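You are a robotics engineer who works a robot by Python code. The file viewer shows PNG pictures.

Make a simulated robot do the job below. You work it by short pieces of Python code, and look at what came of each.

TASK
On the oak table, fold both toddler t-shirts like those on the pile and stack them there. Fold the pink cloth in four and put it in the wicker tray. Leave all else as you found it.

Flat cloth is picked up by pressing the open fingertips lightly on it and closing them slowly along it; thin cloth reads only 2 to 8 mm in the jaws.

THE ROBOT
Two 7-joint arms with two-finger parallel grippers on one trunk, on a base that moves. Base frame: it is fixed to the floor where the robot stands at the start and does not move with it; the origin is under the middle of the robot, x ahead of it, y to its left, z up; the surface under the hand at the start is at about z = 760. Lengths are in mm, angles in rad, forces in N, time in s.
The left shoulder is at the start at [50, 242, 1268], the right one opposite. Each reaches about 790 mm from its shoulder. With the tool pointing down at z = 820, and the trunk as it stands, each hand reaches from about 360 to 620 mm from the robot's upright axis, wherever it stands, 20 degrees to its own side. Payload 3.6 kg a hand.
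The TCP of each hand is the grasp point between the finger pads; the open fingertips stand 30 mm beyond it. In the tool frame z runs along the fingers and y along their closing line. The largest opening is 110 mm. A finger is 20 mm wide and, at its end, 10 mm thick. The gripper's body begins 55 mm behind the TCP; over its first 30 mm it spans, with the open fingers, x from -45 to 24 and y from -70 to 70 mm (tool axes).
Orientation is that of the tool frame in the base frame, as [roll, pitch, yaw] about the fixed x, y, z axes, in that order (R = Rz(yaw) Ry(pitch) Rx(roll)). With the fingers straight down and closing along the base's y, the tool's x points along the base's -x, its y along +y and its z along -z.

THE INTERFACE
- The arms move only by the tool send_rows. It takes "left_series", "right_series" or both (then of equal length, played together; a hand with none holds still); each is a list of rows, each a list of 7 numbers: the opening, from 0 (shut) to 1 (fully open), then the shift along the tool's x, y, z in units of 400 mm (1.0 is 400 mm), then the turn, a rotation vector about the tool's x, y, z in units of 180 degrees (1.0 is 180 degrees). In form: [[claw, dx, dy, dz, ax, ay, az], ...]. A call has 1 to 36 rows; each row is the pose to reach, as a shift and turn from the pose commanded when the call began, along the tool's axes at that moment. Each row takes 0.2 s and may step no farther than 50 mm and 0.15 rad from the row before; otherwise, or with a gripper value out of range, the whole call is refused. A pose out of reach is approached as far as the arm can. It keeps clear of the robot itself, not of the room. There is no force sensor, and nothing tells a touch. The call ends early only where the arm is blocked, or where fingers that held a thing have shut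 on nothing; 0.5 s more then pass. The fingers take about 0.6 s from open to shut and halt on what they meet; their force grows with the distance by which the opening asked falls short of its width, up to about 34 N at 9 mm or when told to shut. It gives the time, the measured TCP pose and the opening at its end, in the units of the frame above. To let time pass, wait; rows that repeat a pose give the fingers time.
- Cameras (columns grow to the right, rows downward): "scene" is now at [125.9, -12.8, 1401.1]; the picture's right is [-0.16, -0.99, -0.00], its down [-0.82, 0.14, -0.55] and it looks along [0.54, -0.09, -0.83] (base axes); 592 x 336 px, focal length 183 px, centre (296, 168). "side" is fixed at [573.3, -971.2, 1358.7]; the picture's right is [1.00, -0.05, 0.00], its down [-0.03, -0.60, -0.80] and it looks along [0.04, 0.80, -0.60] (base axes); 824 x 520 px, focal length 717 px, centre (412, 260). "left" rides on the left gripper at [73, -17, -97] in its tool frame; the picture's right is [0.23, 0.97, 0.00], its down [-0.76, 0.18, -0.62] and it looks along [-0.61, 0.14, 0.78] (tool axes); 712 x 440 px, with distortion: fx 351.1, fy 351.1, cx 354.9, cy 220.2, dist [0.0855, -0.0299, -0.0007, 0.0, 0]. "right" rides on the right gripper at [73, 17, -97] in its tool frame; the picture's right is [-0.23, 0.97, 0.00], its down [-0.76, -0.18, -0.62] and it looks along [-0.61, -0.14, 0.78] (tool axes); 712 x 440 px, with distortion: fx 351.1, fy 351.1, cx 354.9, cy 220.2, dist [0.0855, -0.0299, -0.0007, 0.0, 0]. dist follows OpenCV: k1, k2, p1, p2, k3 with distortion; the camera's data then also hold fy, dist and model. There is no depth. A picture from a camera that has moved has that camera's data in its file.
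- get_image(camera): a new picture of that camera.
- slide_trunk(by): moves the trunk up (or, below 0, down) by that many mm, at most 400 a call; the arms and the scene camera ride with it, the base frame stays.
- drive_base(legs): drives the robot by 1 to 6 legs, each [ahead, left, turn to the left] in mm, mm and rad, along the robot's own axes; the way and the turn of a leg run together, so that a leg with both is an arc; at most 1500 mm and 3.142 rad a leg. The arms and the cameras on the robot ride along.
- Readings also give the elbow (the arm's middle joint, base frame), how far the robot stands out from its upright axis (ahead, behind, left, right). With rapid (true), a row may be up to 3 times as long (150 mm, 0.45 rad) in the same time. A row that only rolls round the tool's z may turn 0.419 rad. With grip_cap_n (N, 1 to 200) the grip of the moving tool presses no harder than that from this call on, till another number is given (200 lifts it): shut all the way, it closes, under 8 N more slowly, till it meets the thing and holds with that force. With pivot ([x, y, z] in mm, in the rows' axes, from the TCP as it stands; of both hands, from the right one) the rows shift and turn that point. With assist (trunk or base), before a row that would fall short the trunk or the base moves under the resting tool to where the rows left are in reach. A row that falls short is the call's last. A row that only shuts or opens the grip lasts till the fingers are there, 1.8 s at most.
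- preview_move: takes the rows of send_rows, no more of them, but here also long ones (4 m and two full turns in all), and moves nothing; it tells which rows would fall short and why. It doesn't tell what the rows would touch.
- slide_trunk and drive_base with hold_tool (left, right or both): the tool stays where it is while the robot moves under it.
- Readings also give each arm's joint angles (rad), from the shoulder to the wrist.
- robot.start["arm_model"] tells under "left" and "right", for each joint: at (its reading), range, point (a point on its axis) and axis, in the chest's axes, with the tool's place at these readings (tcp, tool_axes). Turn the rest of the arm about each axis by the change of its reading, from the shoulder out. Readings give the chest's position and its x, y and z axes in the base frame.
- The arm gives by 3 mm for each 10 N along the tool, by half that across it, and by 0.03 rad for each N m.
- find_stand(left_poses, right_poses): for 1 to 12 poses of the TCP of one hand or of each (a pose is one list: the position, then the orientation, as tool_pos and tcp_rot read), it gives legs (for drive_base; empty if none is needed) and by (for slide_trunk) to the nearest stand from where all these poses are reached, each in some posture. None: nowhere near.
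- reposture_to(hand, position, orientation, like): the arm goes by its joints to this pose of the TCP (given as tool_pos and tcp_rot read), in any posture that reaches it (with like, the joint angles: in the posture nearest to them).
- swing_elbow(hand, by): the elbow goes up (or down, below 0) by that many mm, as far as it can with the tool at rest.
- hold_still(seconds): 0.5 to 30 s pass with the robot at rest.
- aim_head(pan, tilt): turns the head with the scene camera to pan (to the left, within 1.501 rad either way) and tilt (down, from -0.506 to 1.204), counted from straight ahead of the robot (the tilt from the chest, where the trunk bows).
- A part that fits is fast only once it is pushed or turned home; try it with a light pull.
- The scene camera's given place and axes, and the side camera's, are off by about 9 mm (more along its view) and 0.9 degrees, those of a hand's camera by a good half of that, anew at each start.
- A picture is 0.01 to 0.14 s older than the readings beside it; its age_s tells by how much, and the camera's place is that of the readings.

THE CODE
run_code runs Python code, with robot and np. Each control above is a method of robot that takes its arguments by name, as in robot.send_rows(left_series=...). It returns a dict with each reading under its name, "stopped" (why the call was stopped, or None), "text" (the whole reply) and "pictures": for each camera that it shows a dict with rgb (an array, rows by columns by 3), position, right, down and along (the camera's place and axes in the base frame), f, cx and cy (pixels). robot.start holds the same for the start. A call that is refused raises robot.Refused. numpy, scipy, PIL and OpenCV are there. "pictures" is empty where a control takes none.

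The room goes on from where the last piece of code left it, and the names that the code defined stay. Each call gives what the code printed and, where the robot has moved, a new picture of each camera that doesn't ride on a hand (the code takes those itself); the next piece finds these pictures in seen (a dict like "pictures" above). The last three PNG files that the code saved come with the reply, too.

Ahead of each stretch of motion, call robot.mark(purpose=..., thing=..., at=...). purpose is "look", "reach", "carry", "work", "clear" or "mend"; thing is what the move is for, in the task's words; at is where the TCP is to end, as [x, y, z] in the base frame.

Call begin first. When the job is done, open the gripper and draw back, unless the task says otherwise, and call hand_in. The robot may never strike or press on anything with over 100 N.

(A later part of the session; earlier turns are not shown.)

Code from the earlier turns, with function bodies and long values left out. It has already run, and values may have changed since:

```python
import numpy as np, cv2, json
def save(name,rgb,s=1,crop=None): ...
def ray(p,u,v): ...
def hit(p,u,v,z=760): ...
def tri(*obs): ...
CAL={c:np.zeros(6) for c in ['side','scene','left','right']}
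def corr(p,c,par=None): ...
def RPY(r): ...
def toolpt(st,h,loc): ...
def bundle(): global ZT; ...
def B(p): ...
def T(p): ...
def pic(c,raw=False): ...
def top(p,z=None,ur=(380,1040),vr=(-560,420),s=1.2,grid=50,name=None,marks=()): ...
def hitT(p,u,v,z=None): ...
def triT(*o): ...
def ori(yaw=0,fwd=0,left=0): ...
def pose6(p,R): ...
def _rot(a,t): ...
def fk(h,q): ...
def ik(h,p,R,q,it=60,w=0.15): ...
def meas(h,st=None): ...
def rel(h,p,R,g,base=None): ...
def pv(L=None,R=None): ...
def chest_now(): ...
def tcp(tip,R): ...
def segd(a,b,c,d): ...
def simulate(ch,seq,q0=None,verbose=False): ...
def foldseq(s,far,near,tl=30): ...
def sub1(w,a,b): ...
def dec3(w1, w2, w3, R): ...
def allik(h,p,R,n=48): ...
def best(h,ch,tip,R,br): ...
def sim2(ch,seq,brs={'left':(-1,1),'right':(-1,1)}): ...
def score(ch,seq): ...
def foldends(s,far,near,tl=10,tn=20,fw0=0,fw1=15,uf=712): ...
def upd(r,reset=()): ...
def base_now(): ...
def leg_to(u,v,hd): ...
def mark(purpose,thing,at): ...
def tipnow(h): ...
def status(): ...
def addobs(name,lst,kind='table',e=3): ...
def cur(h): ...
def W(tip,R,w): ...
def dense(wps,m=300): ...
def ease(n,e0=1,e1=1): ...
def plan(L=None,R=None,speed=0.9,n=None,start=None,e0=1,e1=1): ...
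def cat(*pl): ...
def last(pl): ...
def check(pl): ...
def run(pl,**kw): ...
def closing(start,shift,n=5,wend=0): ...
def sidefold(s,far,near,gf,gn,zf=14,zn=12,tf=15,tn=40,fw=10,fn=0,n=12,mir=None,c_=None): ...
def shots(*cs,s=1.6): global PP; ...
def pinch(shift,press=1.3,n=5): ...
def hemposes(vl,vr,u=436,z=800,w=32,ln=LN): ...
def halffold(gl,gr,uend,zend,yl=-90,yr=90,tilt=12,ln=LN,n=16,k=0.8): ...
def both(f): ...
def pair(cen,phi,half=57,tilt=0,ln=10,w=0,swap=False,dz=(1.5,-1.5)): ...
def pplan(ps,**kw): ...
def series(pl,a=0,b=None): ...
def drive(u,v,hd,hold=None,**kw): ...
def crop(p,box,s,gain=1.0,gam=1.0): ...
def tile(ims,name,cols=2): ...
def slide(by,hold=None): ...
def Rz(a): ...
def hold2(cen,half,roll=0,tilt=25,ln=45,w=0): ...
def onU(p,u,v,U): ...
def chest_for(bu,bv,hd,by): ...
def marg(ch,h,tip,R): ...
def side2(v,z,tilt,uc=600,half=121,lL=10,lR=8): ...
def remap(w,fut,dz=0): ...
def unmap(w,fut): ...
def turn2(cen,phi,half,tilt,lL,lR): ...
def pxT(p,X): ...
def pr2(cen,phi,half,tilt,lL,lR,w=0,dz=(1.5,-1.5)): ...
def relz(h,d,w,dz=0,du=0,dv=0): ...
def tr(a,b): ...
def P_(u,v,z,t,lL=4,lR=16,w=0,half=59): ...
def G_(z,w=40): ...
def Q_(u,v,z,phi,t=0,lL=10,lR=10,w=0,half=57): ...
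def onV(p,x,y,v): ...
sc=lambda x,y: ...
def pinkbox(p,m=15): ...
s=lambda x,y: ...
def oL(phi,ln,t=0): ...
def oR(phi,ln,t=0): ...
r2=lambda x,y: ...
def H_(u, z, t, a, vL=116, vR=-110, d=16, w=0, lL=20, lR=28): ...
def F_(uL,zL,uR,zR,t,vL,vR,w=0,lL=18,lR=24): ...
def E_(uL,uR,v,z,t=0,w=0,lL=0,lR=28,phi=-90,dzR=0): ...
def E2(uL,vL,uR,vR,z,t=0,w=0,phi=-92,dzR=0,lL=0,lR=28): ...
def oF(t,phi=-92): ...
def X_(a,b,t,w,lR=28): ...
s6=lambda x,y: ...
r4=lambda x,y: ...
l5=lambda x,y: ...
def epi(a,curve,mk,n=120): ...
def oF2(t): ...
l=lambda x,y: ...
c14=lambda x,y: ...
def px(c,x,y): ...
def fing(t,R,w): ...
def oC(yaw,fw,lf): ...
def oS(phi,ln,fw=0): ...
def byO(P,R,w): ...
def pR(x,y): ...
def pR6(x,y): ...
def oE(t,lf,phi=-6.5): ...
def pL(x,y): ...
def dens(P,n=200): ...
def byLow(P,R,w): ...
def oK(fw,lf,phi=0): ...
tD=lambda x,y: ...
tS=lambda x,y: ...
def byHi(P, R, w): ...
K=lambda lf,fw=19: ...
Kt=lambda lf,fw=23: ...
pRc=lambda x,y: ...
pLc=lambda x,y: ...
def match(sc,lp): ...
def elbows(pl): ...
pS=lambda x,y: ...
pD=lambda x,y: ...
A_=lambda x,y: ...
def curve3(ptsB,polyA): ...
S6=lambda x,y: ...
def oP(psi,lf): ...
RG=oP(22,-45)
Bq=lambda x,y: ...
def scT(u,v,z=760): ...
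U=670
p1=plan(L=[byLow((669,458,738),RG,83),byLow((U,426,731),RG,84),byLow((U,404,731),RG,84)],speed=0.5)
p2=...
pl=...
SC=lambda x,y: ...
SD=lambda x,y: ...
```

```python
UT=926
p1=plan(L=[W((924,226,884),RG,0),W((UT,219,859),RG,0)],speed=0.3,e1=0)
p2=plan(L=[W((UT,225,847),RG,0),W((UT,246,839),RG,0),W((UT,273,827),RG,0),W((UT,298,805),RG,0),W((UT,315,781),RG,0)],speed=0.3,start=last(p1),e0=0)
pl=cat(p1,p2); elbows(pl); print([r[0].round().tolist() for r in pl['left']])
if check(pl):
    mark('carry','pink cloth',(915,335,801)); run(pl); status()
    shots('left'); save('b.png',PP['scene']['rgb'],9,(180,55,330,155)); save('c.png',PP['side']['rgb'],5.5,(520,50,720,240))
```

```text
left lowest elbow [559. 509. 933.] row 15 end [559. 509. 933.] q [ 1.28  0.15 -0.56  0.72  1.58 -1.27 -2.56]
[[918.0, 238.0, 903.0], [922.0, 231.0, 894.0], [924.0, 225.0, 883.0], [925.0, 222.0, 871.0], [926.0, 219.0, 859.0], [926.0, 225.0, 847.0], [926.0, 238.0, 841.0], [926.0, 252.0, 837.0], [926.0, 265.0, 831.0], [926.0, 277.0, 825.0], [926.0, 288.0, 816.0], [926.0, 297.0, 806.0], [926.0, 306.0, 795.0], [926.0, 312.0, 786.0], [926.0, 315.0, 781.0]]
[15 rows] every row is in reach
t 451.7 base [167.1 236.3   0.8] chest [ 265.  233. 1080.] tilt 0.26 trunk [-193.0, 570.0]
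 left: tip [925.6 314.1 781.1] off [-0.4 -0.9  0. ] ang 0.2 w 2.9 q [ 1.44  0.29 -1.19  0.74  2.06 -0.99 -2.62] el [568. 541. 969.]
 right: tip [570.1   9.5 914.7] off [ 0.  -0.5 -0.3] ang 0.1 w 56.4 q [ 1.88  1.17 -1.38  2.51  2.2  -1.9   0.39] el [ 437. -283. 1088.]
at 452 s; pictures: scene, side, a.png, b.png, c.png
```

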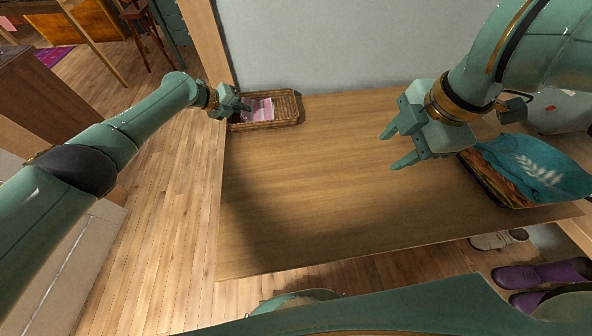

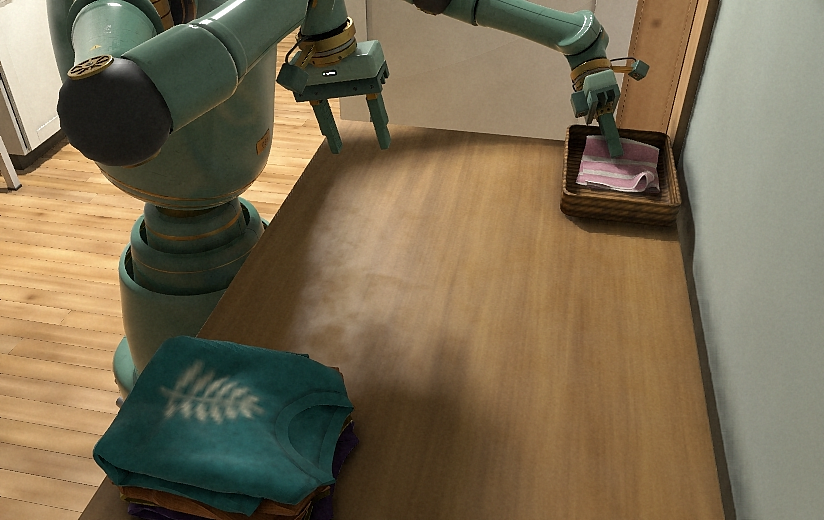

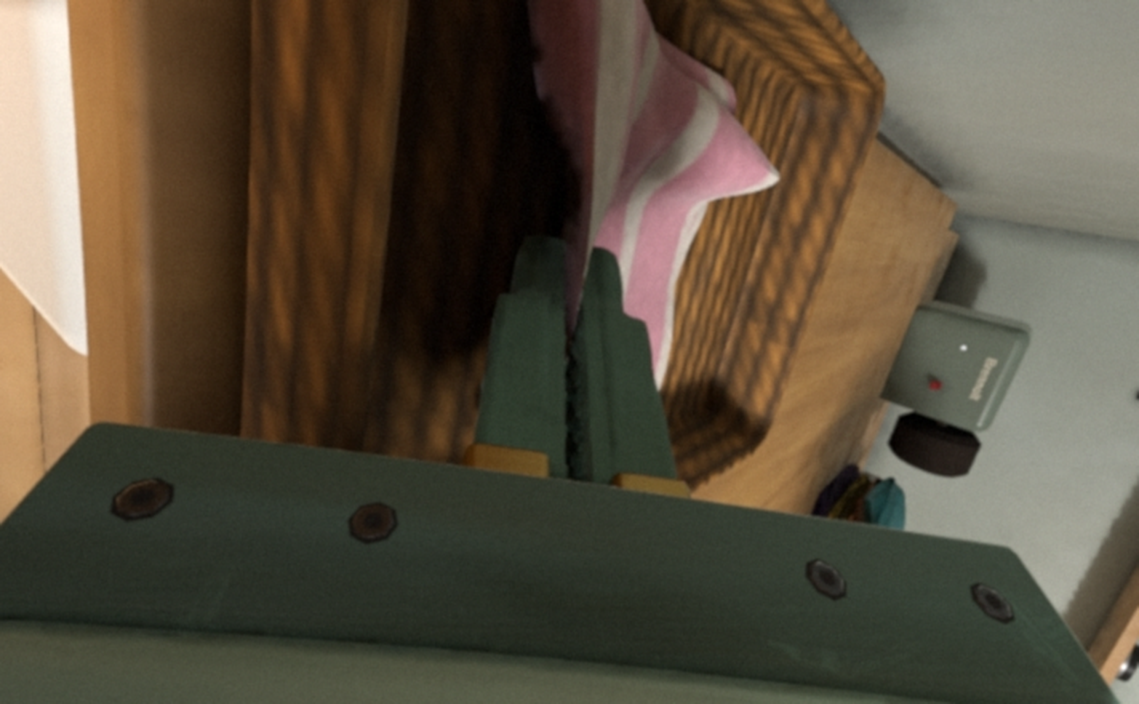

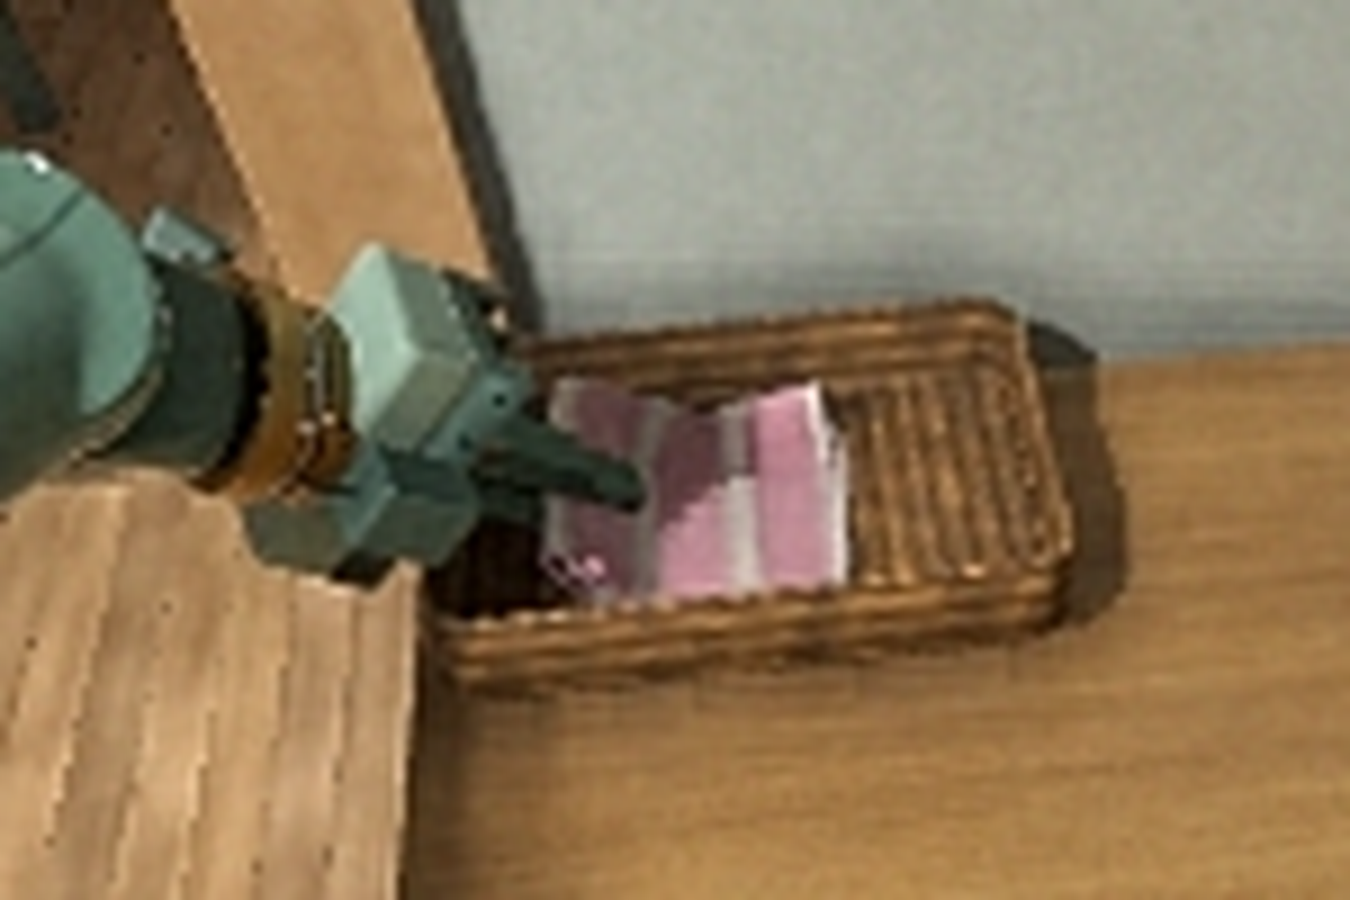

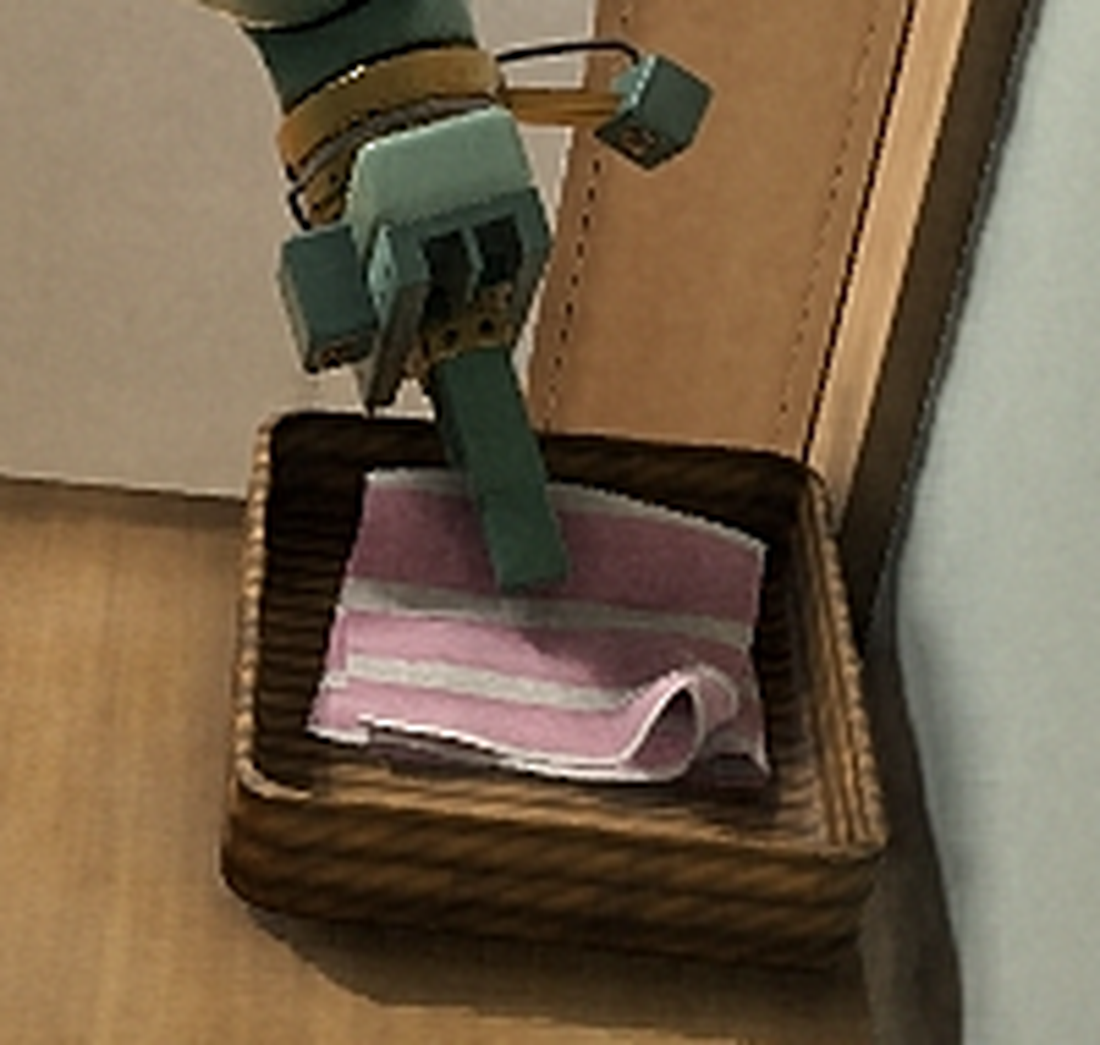

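```python
P=np.array([UT,315.5,780.5])
pl={'left':[byLow(P,RG,10),byLow(P+[0,2,1.5],RG,20),byLow(P+[0,9,8],RG,27),byLow(P+[-1,18,17],RG,31),byLow(P+[-2,28,27],RG,34),byLow(P+[-4,38,40],RG,37),byLow(P+[-6,45,54],RG,40),byLow(P+[-7,48,62],RG,42)]}
if check(pl):
    mark('clear','pink cloth',(908,368,877)); run(pl); status()
    shots('left'); save('b.png',PP['scene']['rgb'],10,(190,55,320,150)); save('c.png',PP['side']['rgb'],7,(540,100,700,240))
```

```text
[8 rows] every row is in reach
t 453.9 base [167.1 236.3   0.8] chest [ 265.  233. 1080.] tilt 0.26 trunk [-193.0, 570.0]
 left: tip [918.6 347.8 857.5] off [-0.5 -1.   0.2] ang 0.3 w 42.8 q [ 1.55  0.46 -1.23  0.96  2.09 -1.08 -2.43] el [ 563.  591. 1004.]
 right: tip [570.    9.6 914.6] off [ 0.  -0.4 -0.4] ang 0.1 w 56.4 q [ 1.88  1.17 -1.38  2.51  2.2  -1.9   0.39] el [ 437. -283. 1088.]
at 454 s; pictures: scene, side, a.png, b.png, c.png
```

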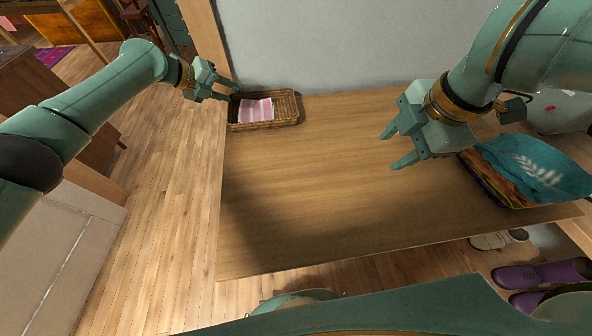

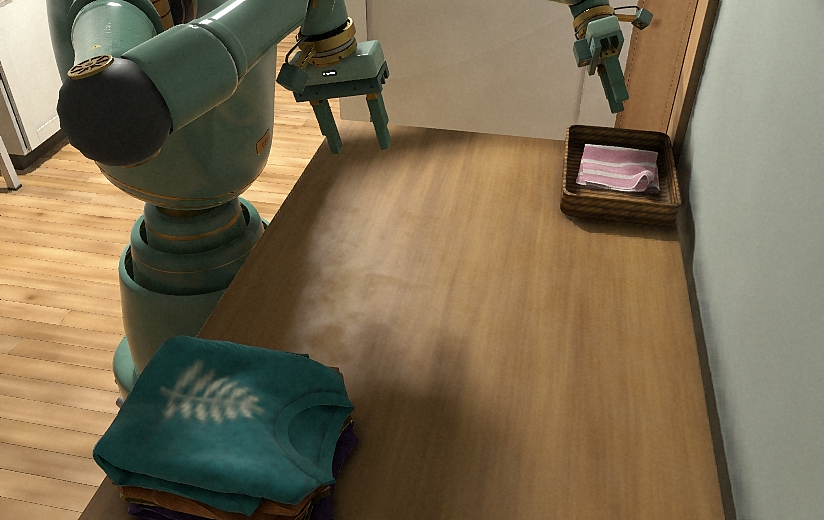

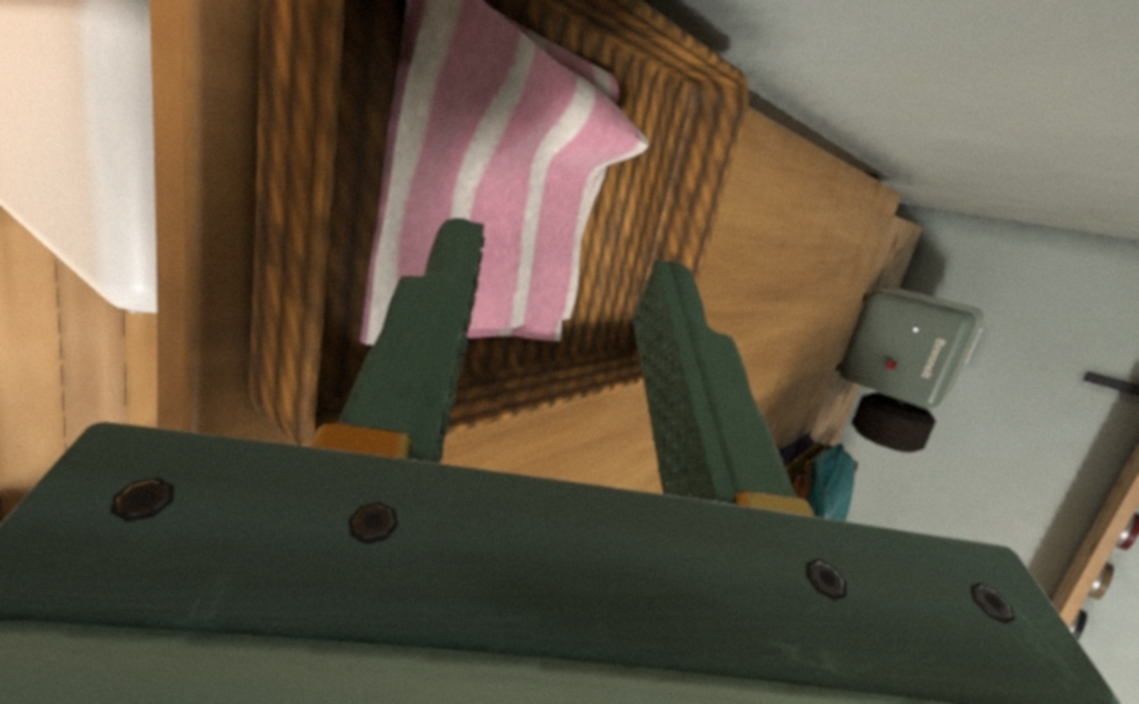

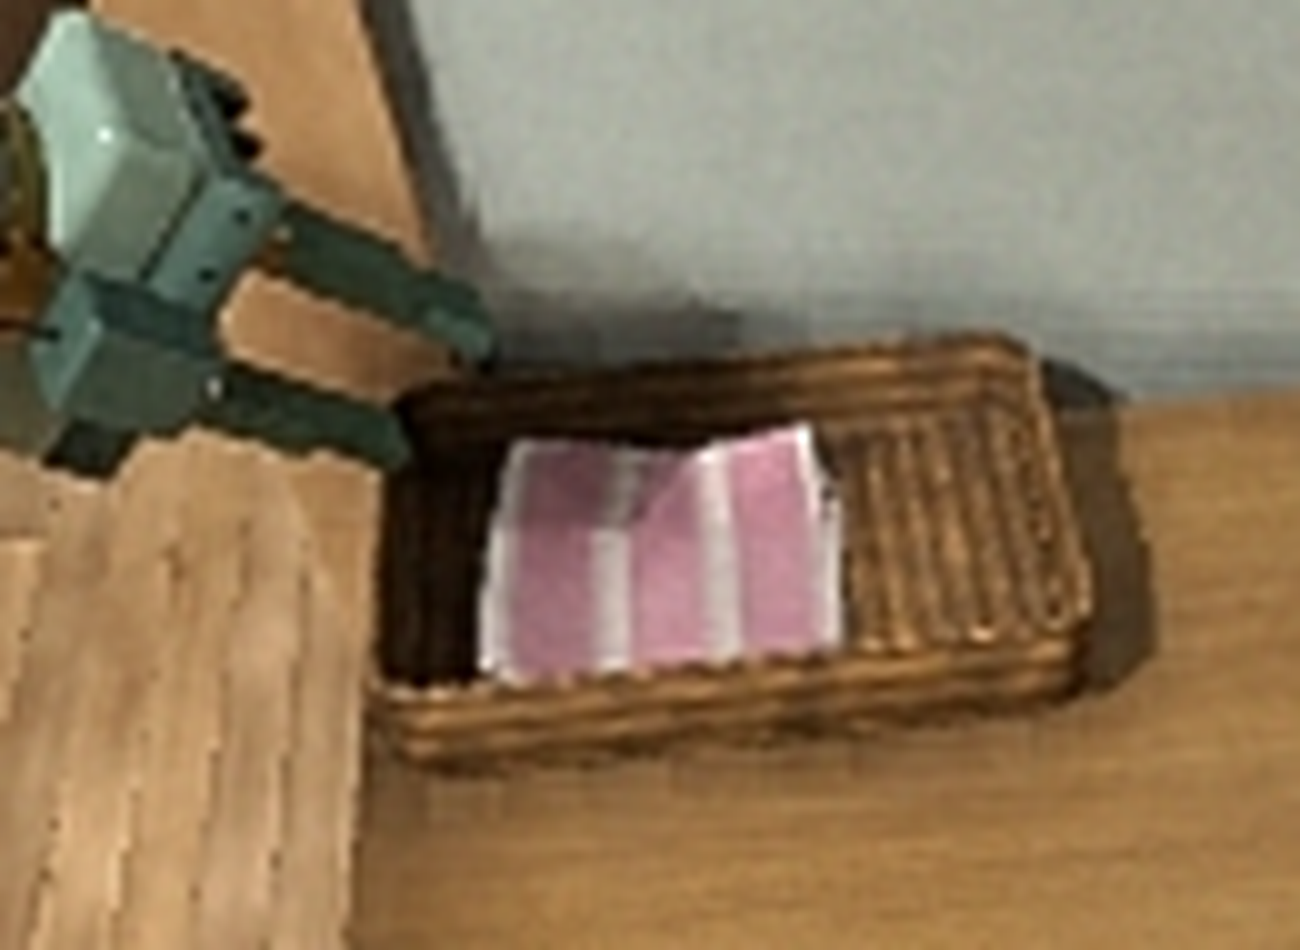

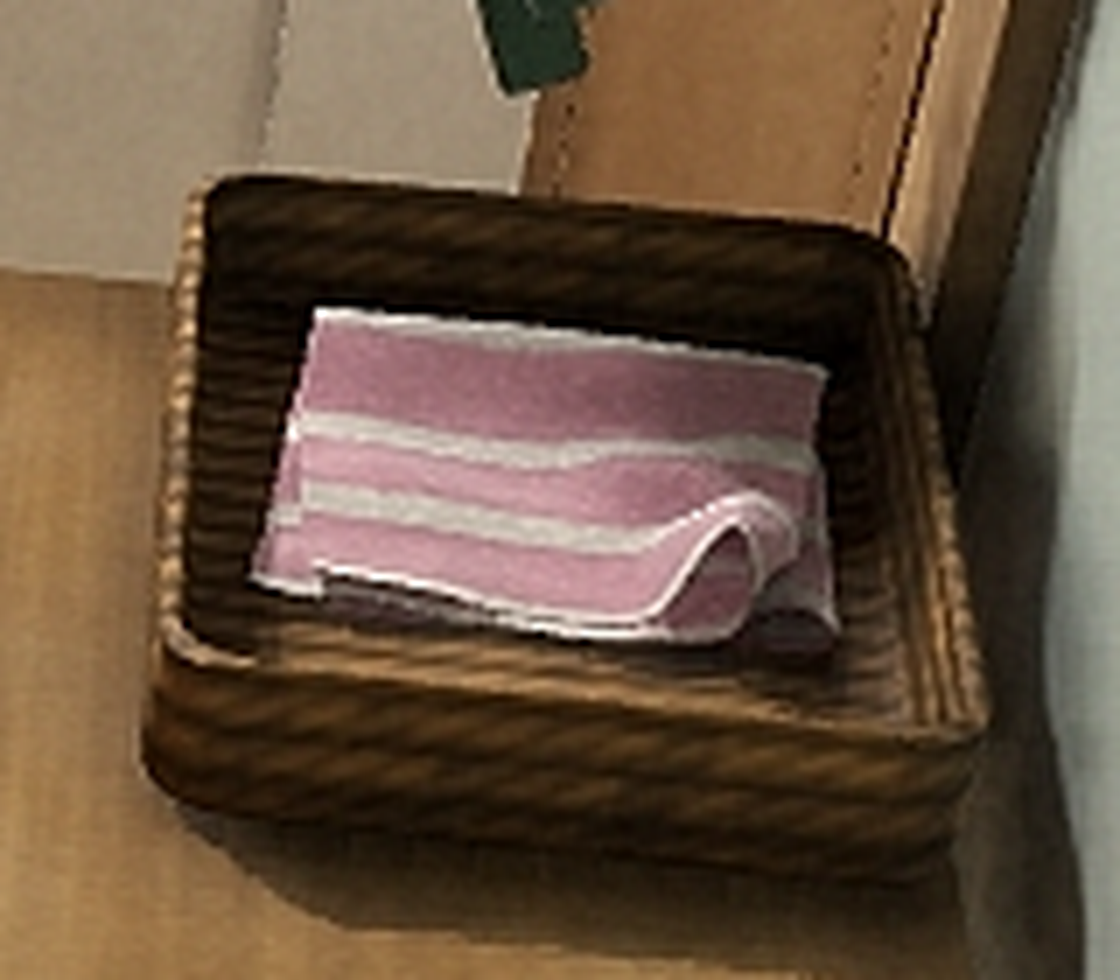

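```python
SC=lambda x,y:(PP['scene'],190+x/10,55+y/10)
SD=lambda x,y:(PP['side'],540+x/7,100+y/7)
print('loop top at end',triT(pL(647,146),SD(738,522)),triT(SC(805,425),SD(738,522)))
print('loop stripe',triT(pL(588,88),SD(785,515)))
print('lower far corner',triT(pL(617,90),SD(836,628)))
print('near corner inner',triT(pL(560,339),SD(252,578)))
print('near corner top',triT(pL(571,318),SD(320,568)))
print('fold near',triT(pL(372,343),SD(317,312)))
print('fold far',triT(SC(520,440),SD(826,370)))
print('mid stripe far',triT(pL(527,42),SD(815,462)))
top(PP['side'],z=775,ur=(820,1030),vr=(130,390),s=4,name='e10.png'); save('e11.png',np.clip(PP['left']['rgb']*1.3,0,255),4,(200,0,440,240))
save('e12.png',PP['side']['rgb'],4,(60,320,400,520))
```

```text
loop top at end (array([964.2, 230. , 794.4]), array([2., 2.])) (array([962. , 227.4, 795.8]), array([0.4, 0.4]))
loop stripe (array([979.2, 262.3, 779.7]), array([2.3, 2.3]))
lower far corner (array([988.2, 229.3, 770.3]), array([0.3, 0.3]))
near corner inner (array([861.3, 228.5, 767.6]), array([1.8, 1.8]))
near corner top (array([875.3, 228.8, 772.1]), array([1.1, 1.1]))
fold near (array([871.6, 347.8, 775.2]), array([0.2, 0.2]))
fold far (array([990.6, 333.2, 780.9]), array([0.9, 0.9]))
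mid stripe far (array([987.3, 296.5, 775.2]), array([0.8, 0.8]))
at 454 s; pictures: e10.png, e11.png, e12.png
```

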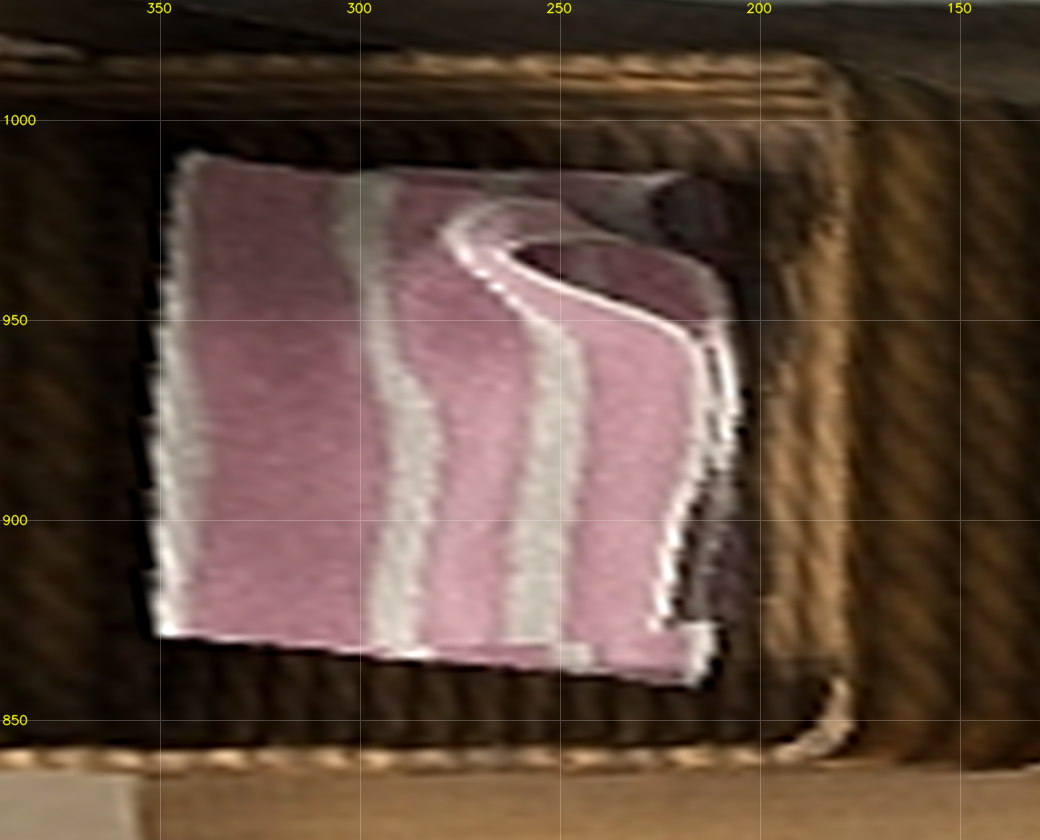

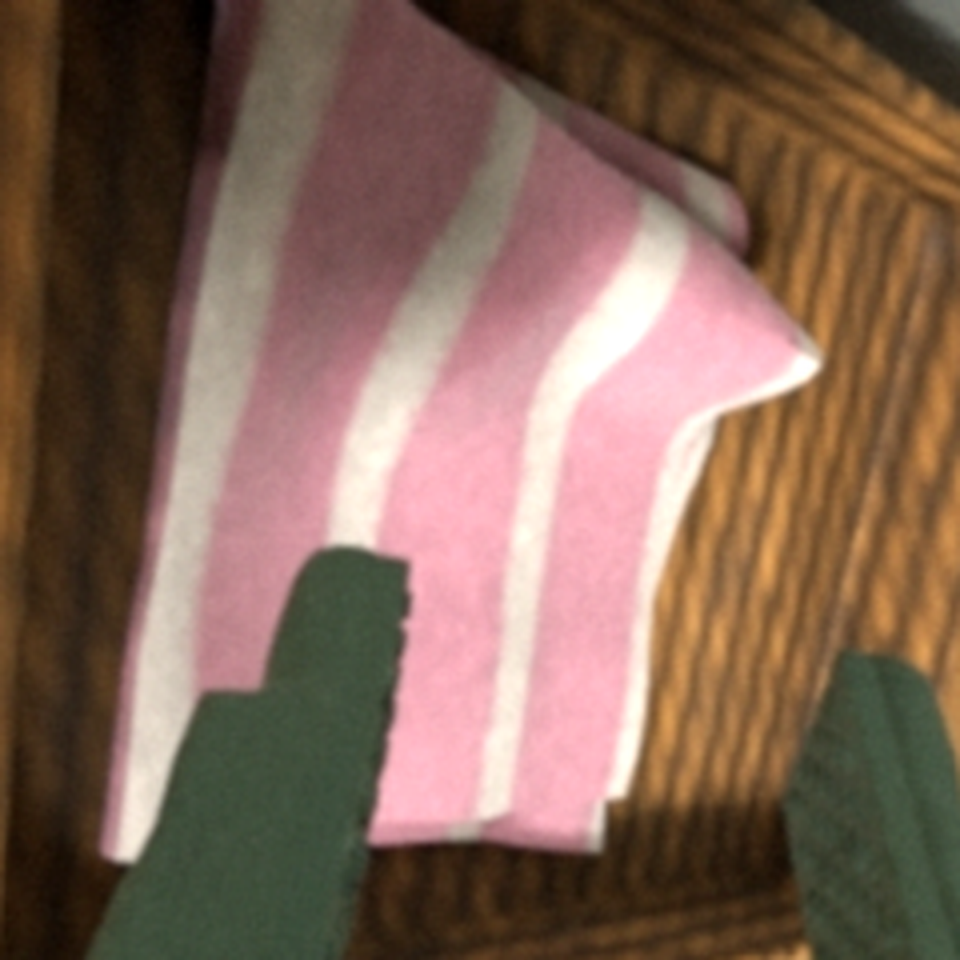

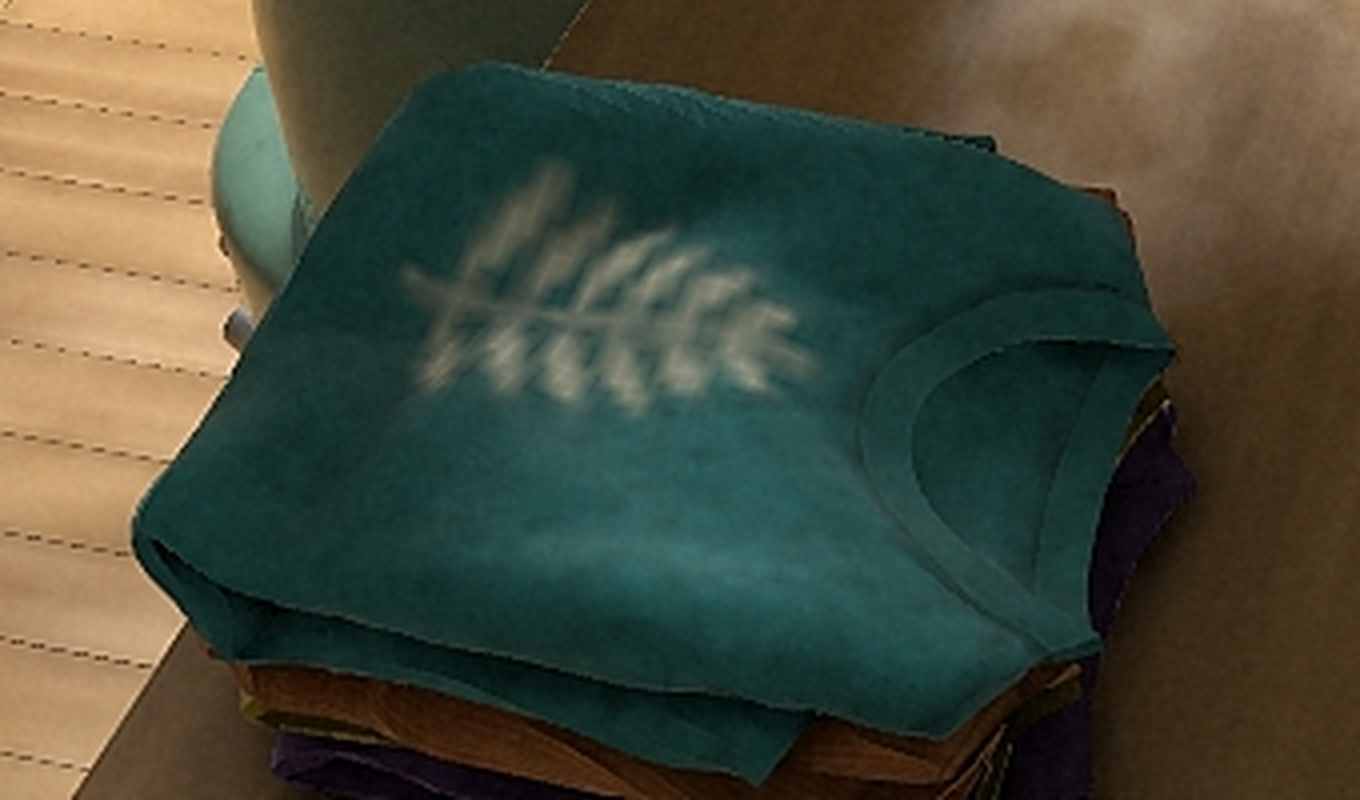

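```python
pl=plan(L=[W((860,385,900),oP(20,-38),58),W((690,425,935),oP(14,-22),75)],speed=0.95)
elbows(pl)
if check(pl):
    mark('clear','pink cloth',(683,436,962)); run(pl); status()
    PP={c:pic(c) for c in CAL}
    save('f1.png',PP['side']['rgb'],2); save('f2.png',PP['scene']['rgb'],3)
    tile([crop(PP['side'],(540,100,700,240),5.5),crop(PP['scene'],(440,115,592,225),6,1.3)],'f3.png',cols=2)
```

```text
left lowest elbow [539. 619. 970.] row 2 end [ 469.  726. 1050.] q [ 1.64  1.   -1.14  2.05  2.1  -1.69 -1.56]
[7 rows] every row is in reach
t 455.9 base [167.1 236.3   0.8] chest [ 265.  233. 1080.] tilt 0.26 trunk [-193.0, 570.0]
 left: tip [689.4 424.5 935.4] off [-0.7 -0.6  0.4] ang 0.2 w 75.8 q [ 1.9   1.04 -1.45  2.06  2.1  -1.5  -1.64] el [ 461.  731. 1090.]
 right: tip [570.1   9.6 914.6] off [ 0.  -0.4 -0.4] ang 0.1 w 56.4 q [ 1.89  1.17 -1.38  2.51  2.2  -1.9   0.39] el [ 437. -283. 1088.]
at 456 s; pictures: scene, side, f1.png, f2.png, f3.png
```

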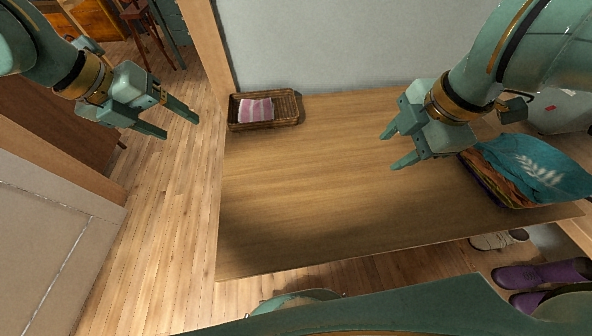

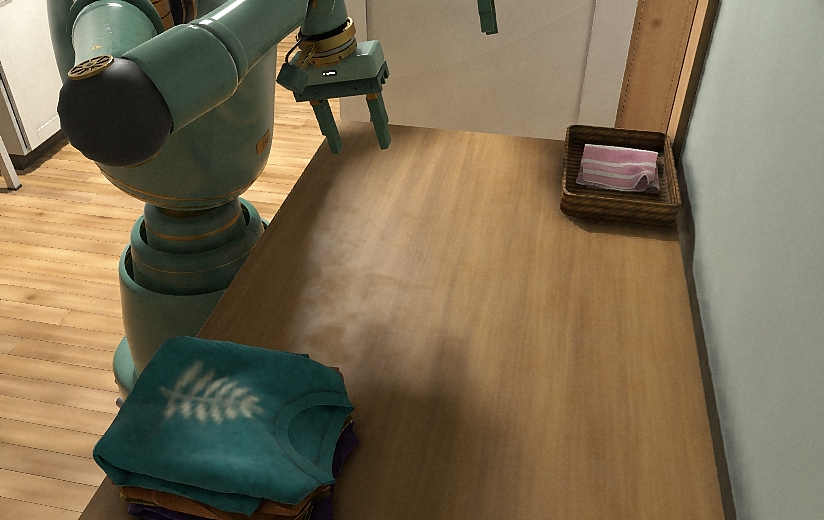

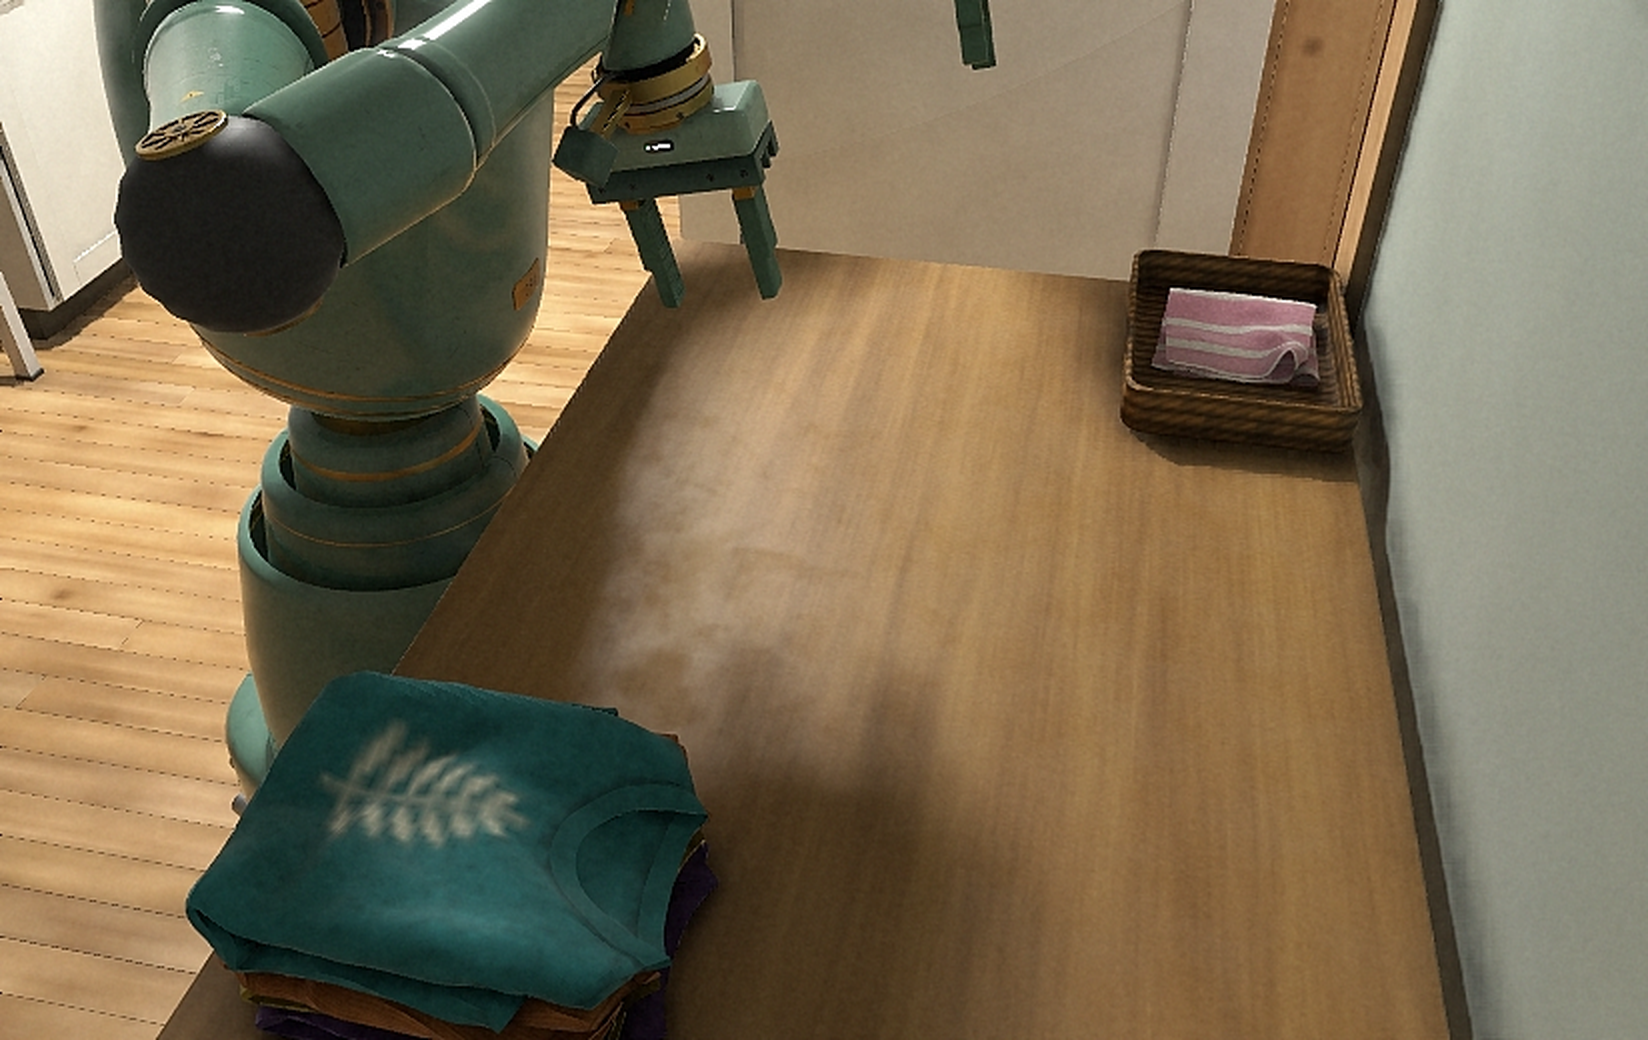

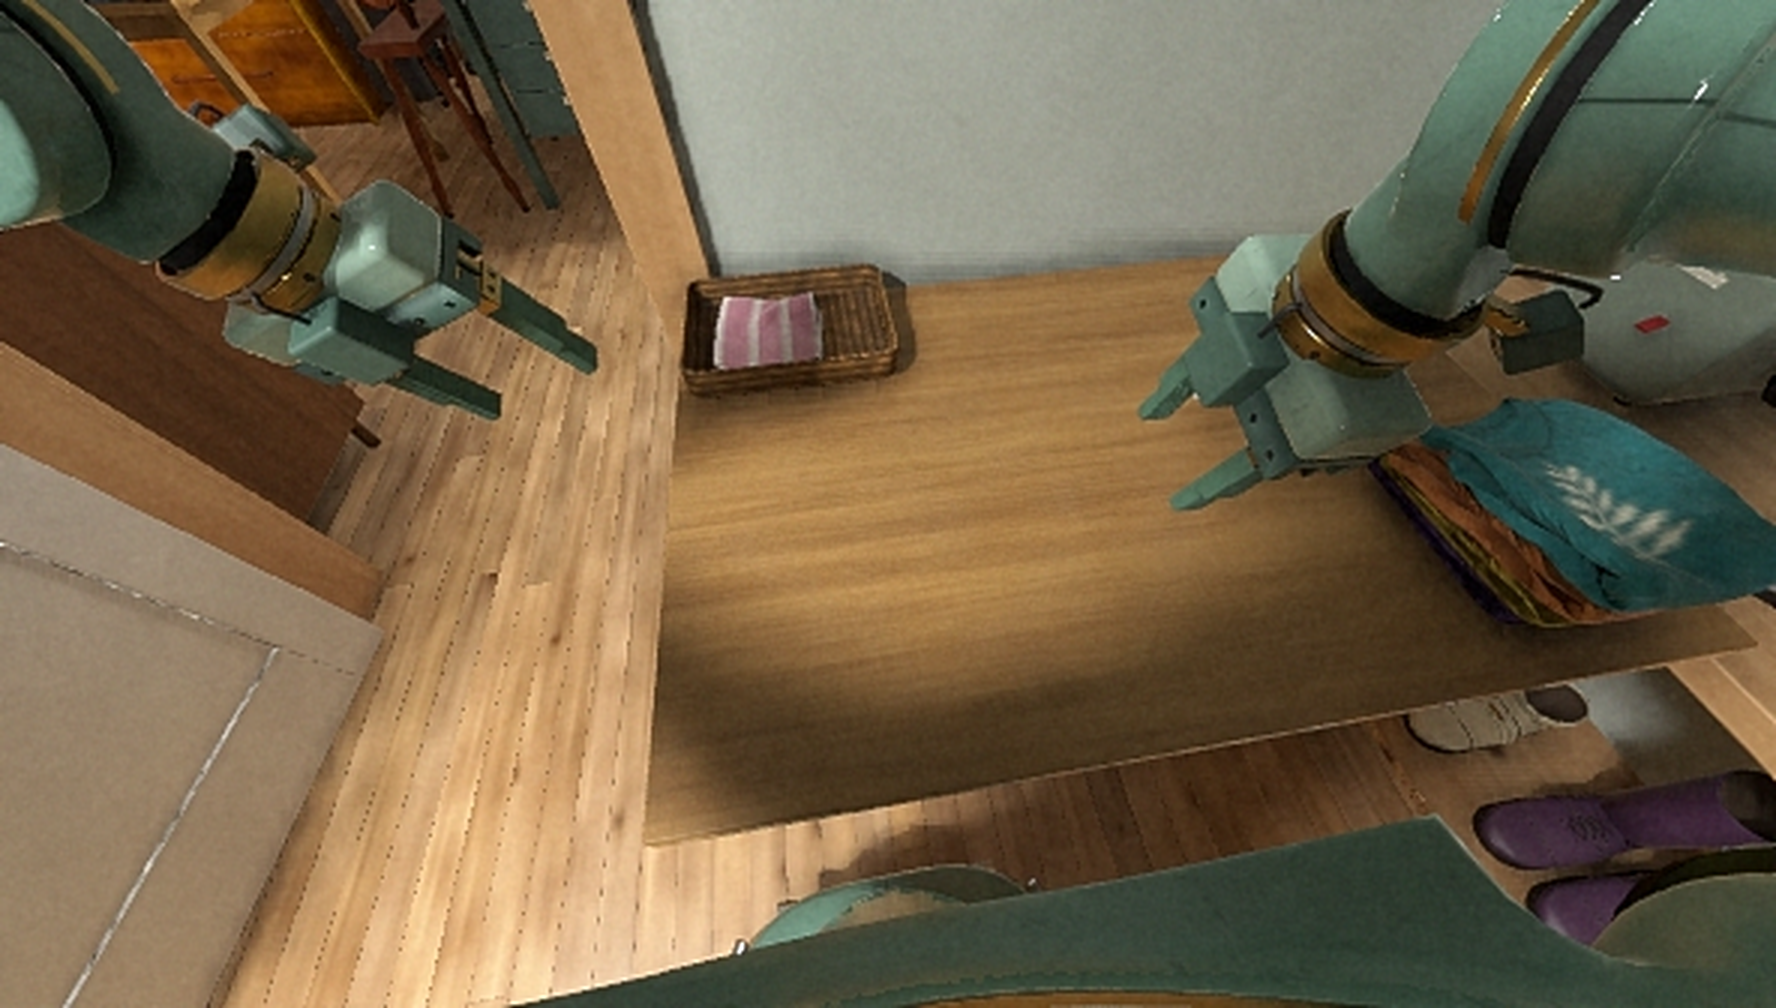

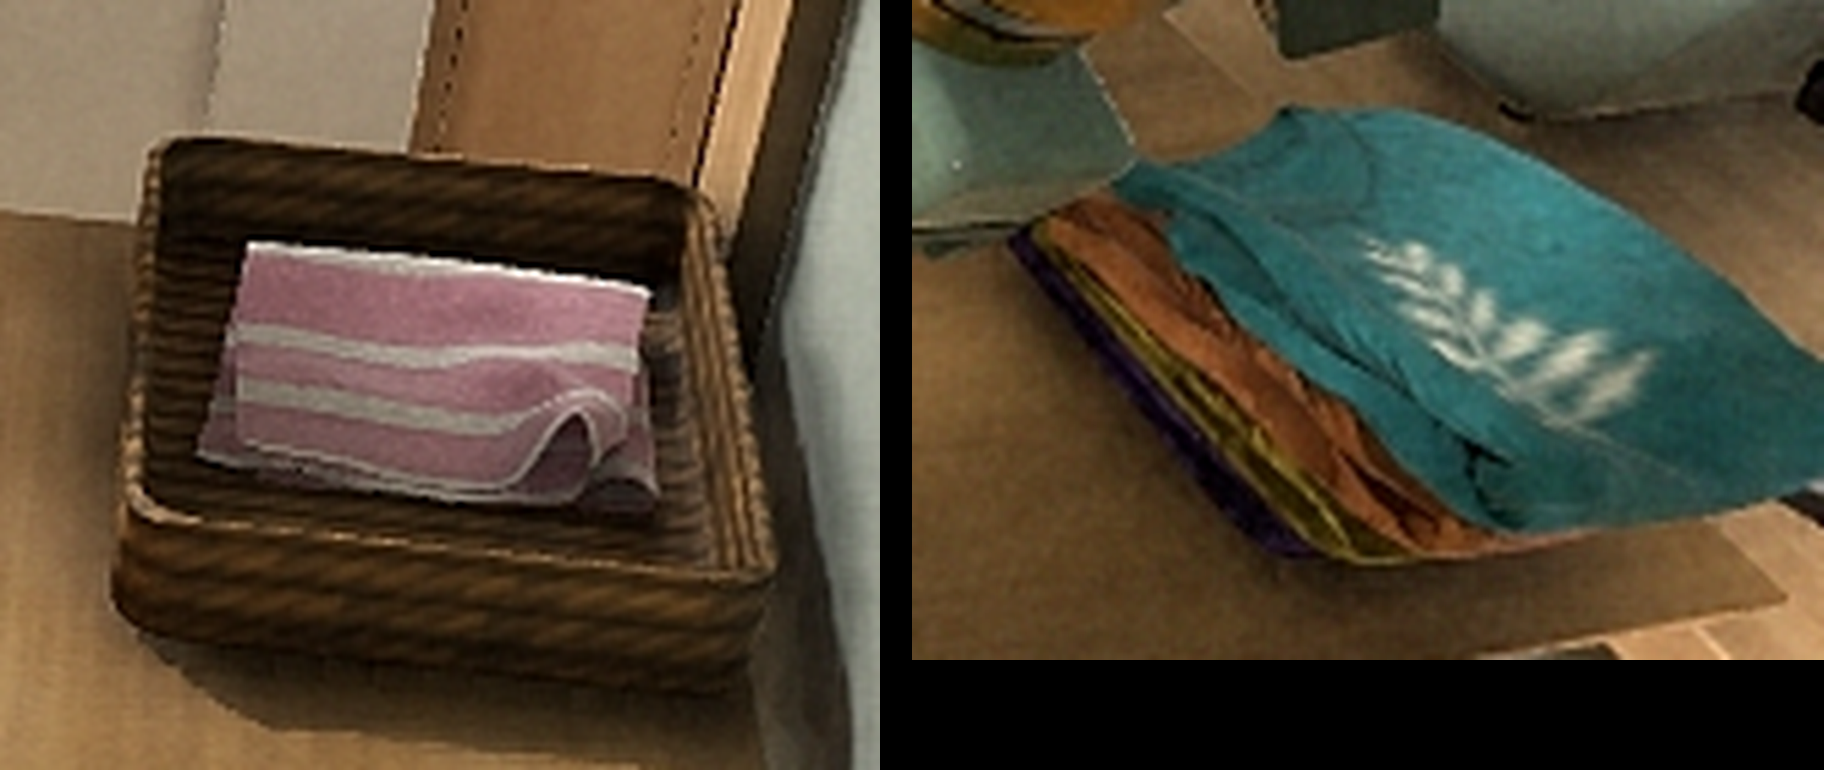

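Request:
hand_in()

```text
Handed in.
```

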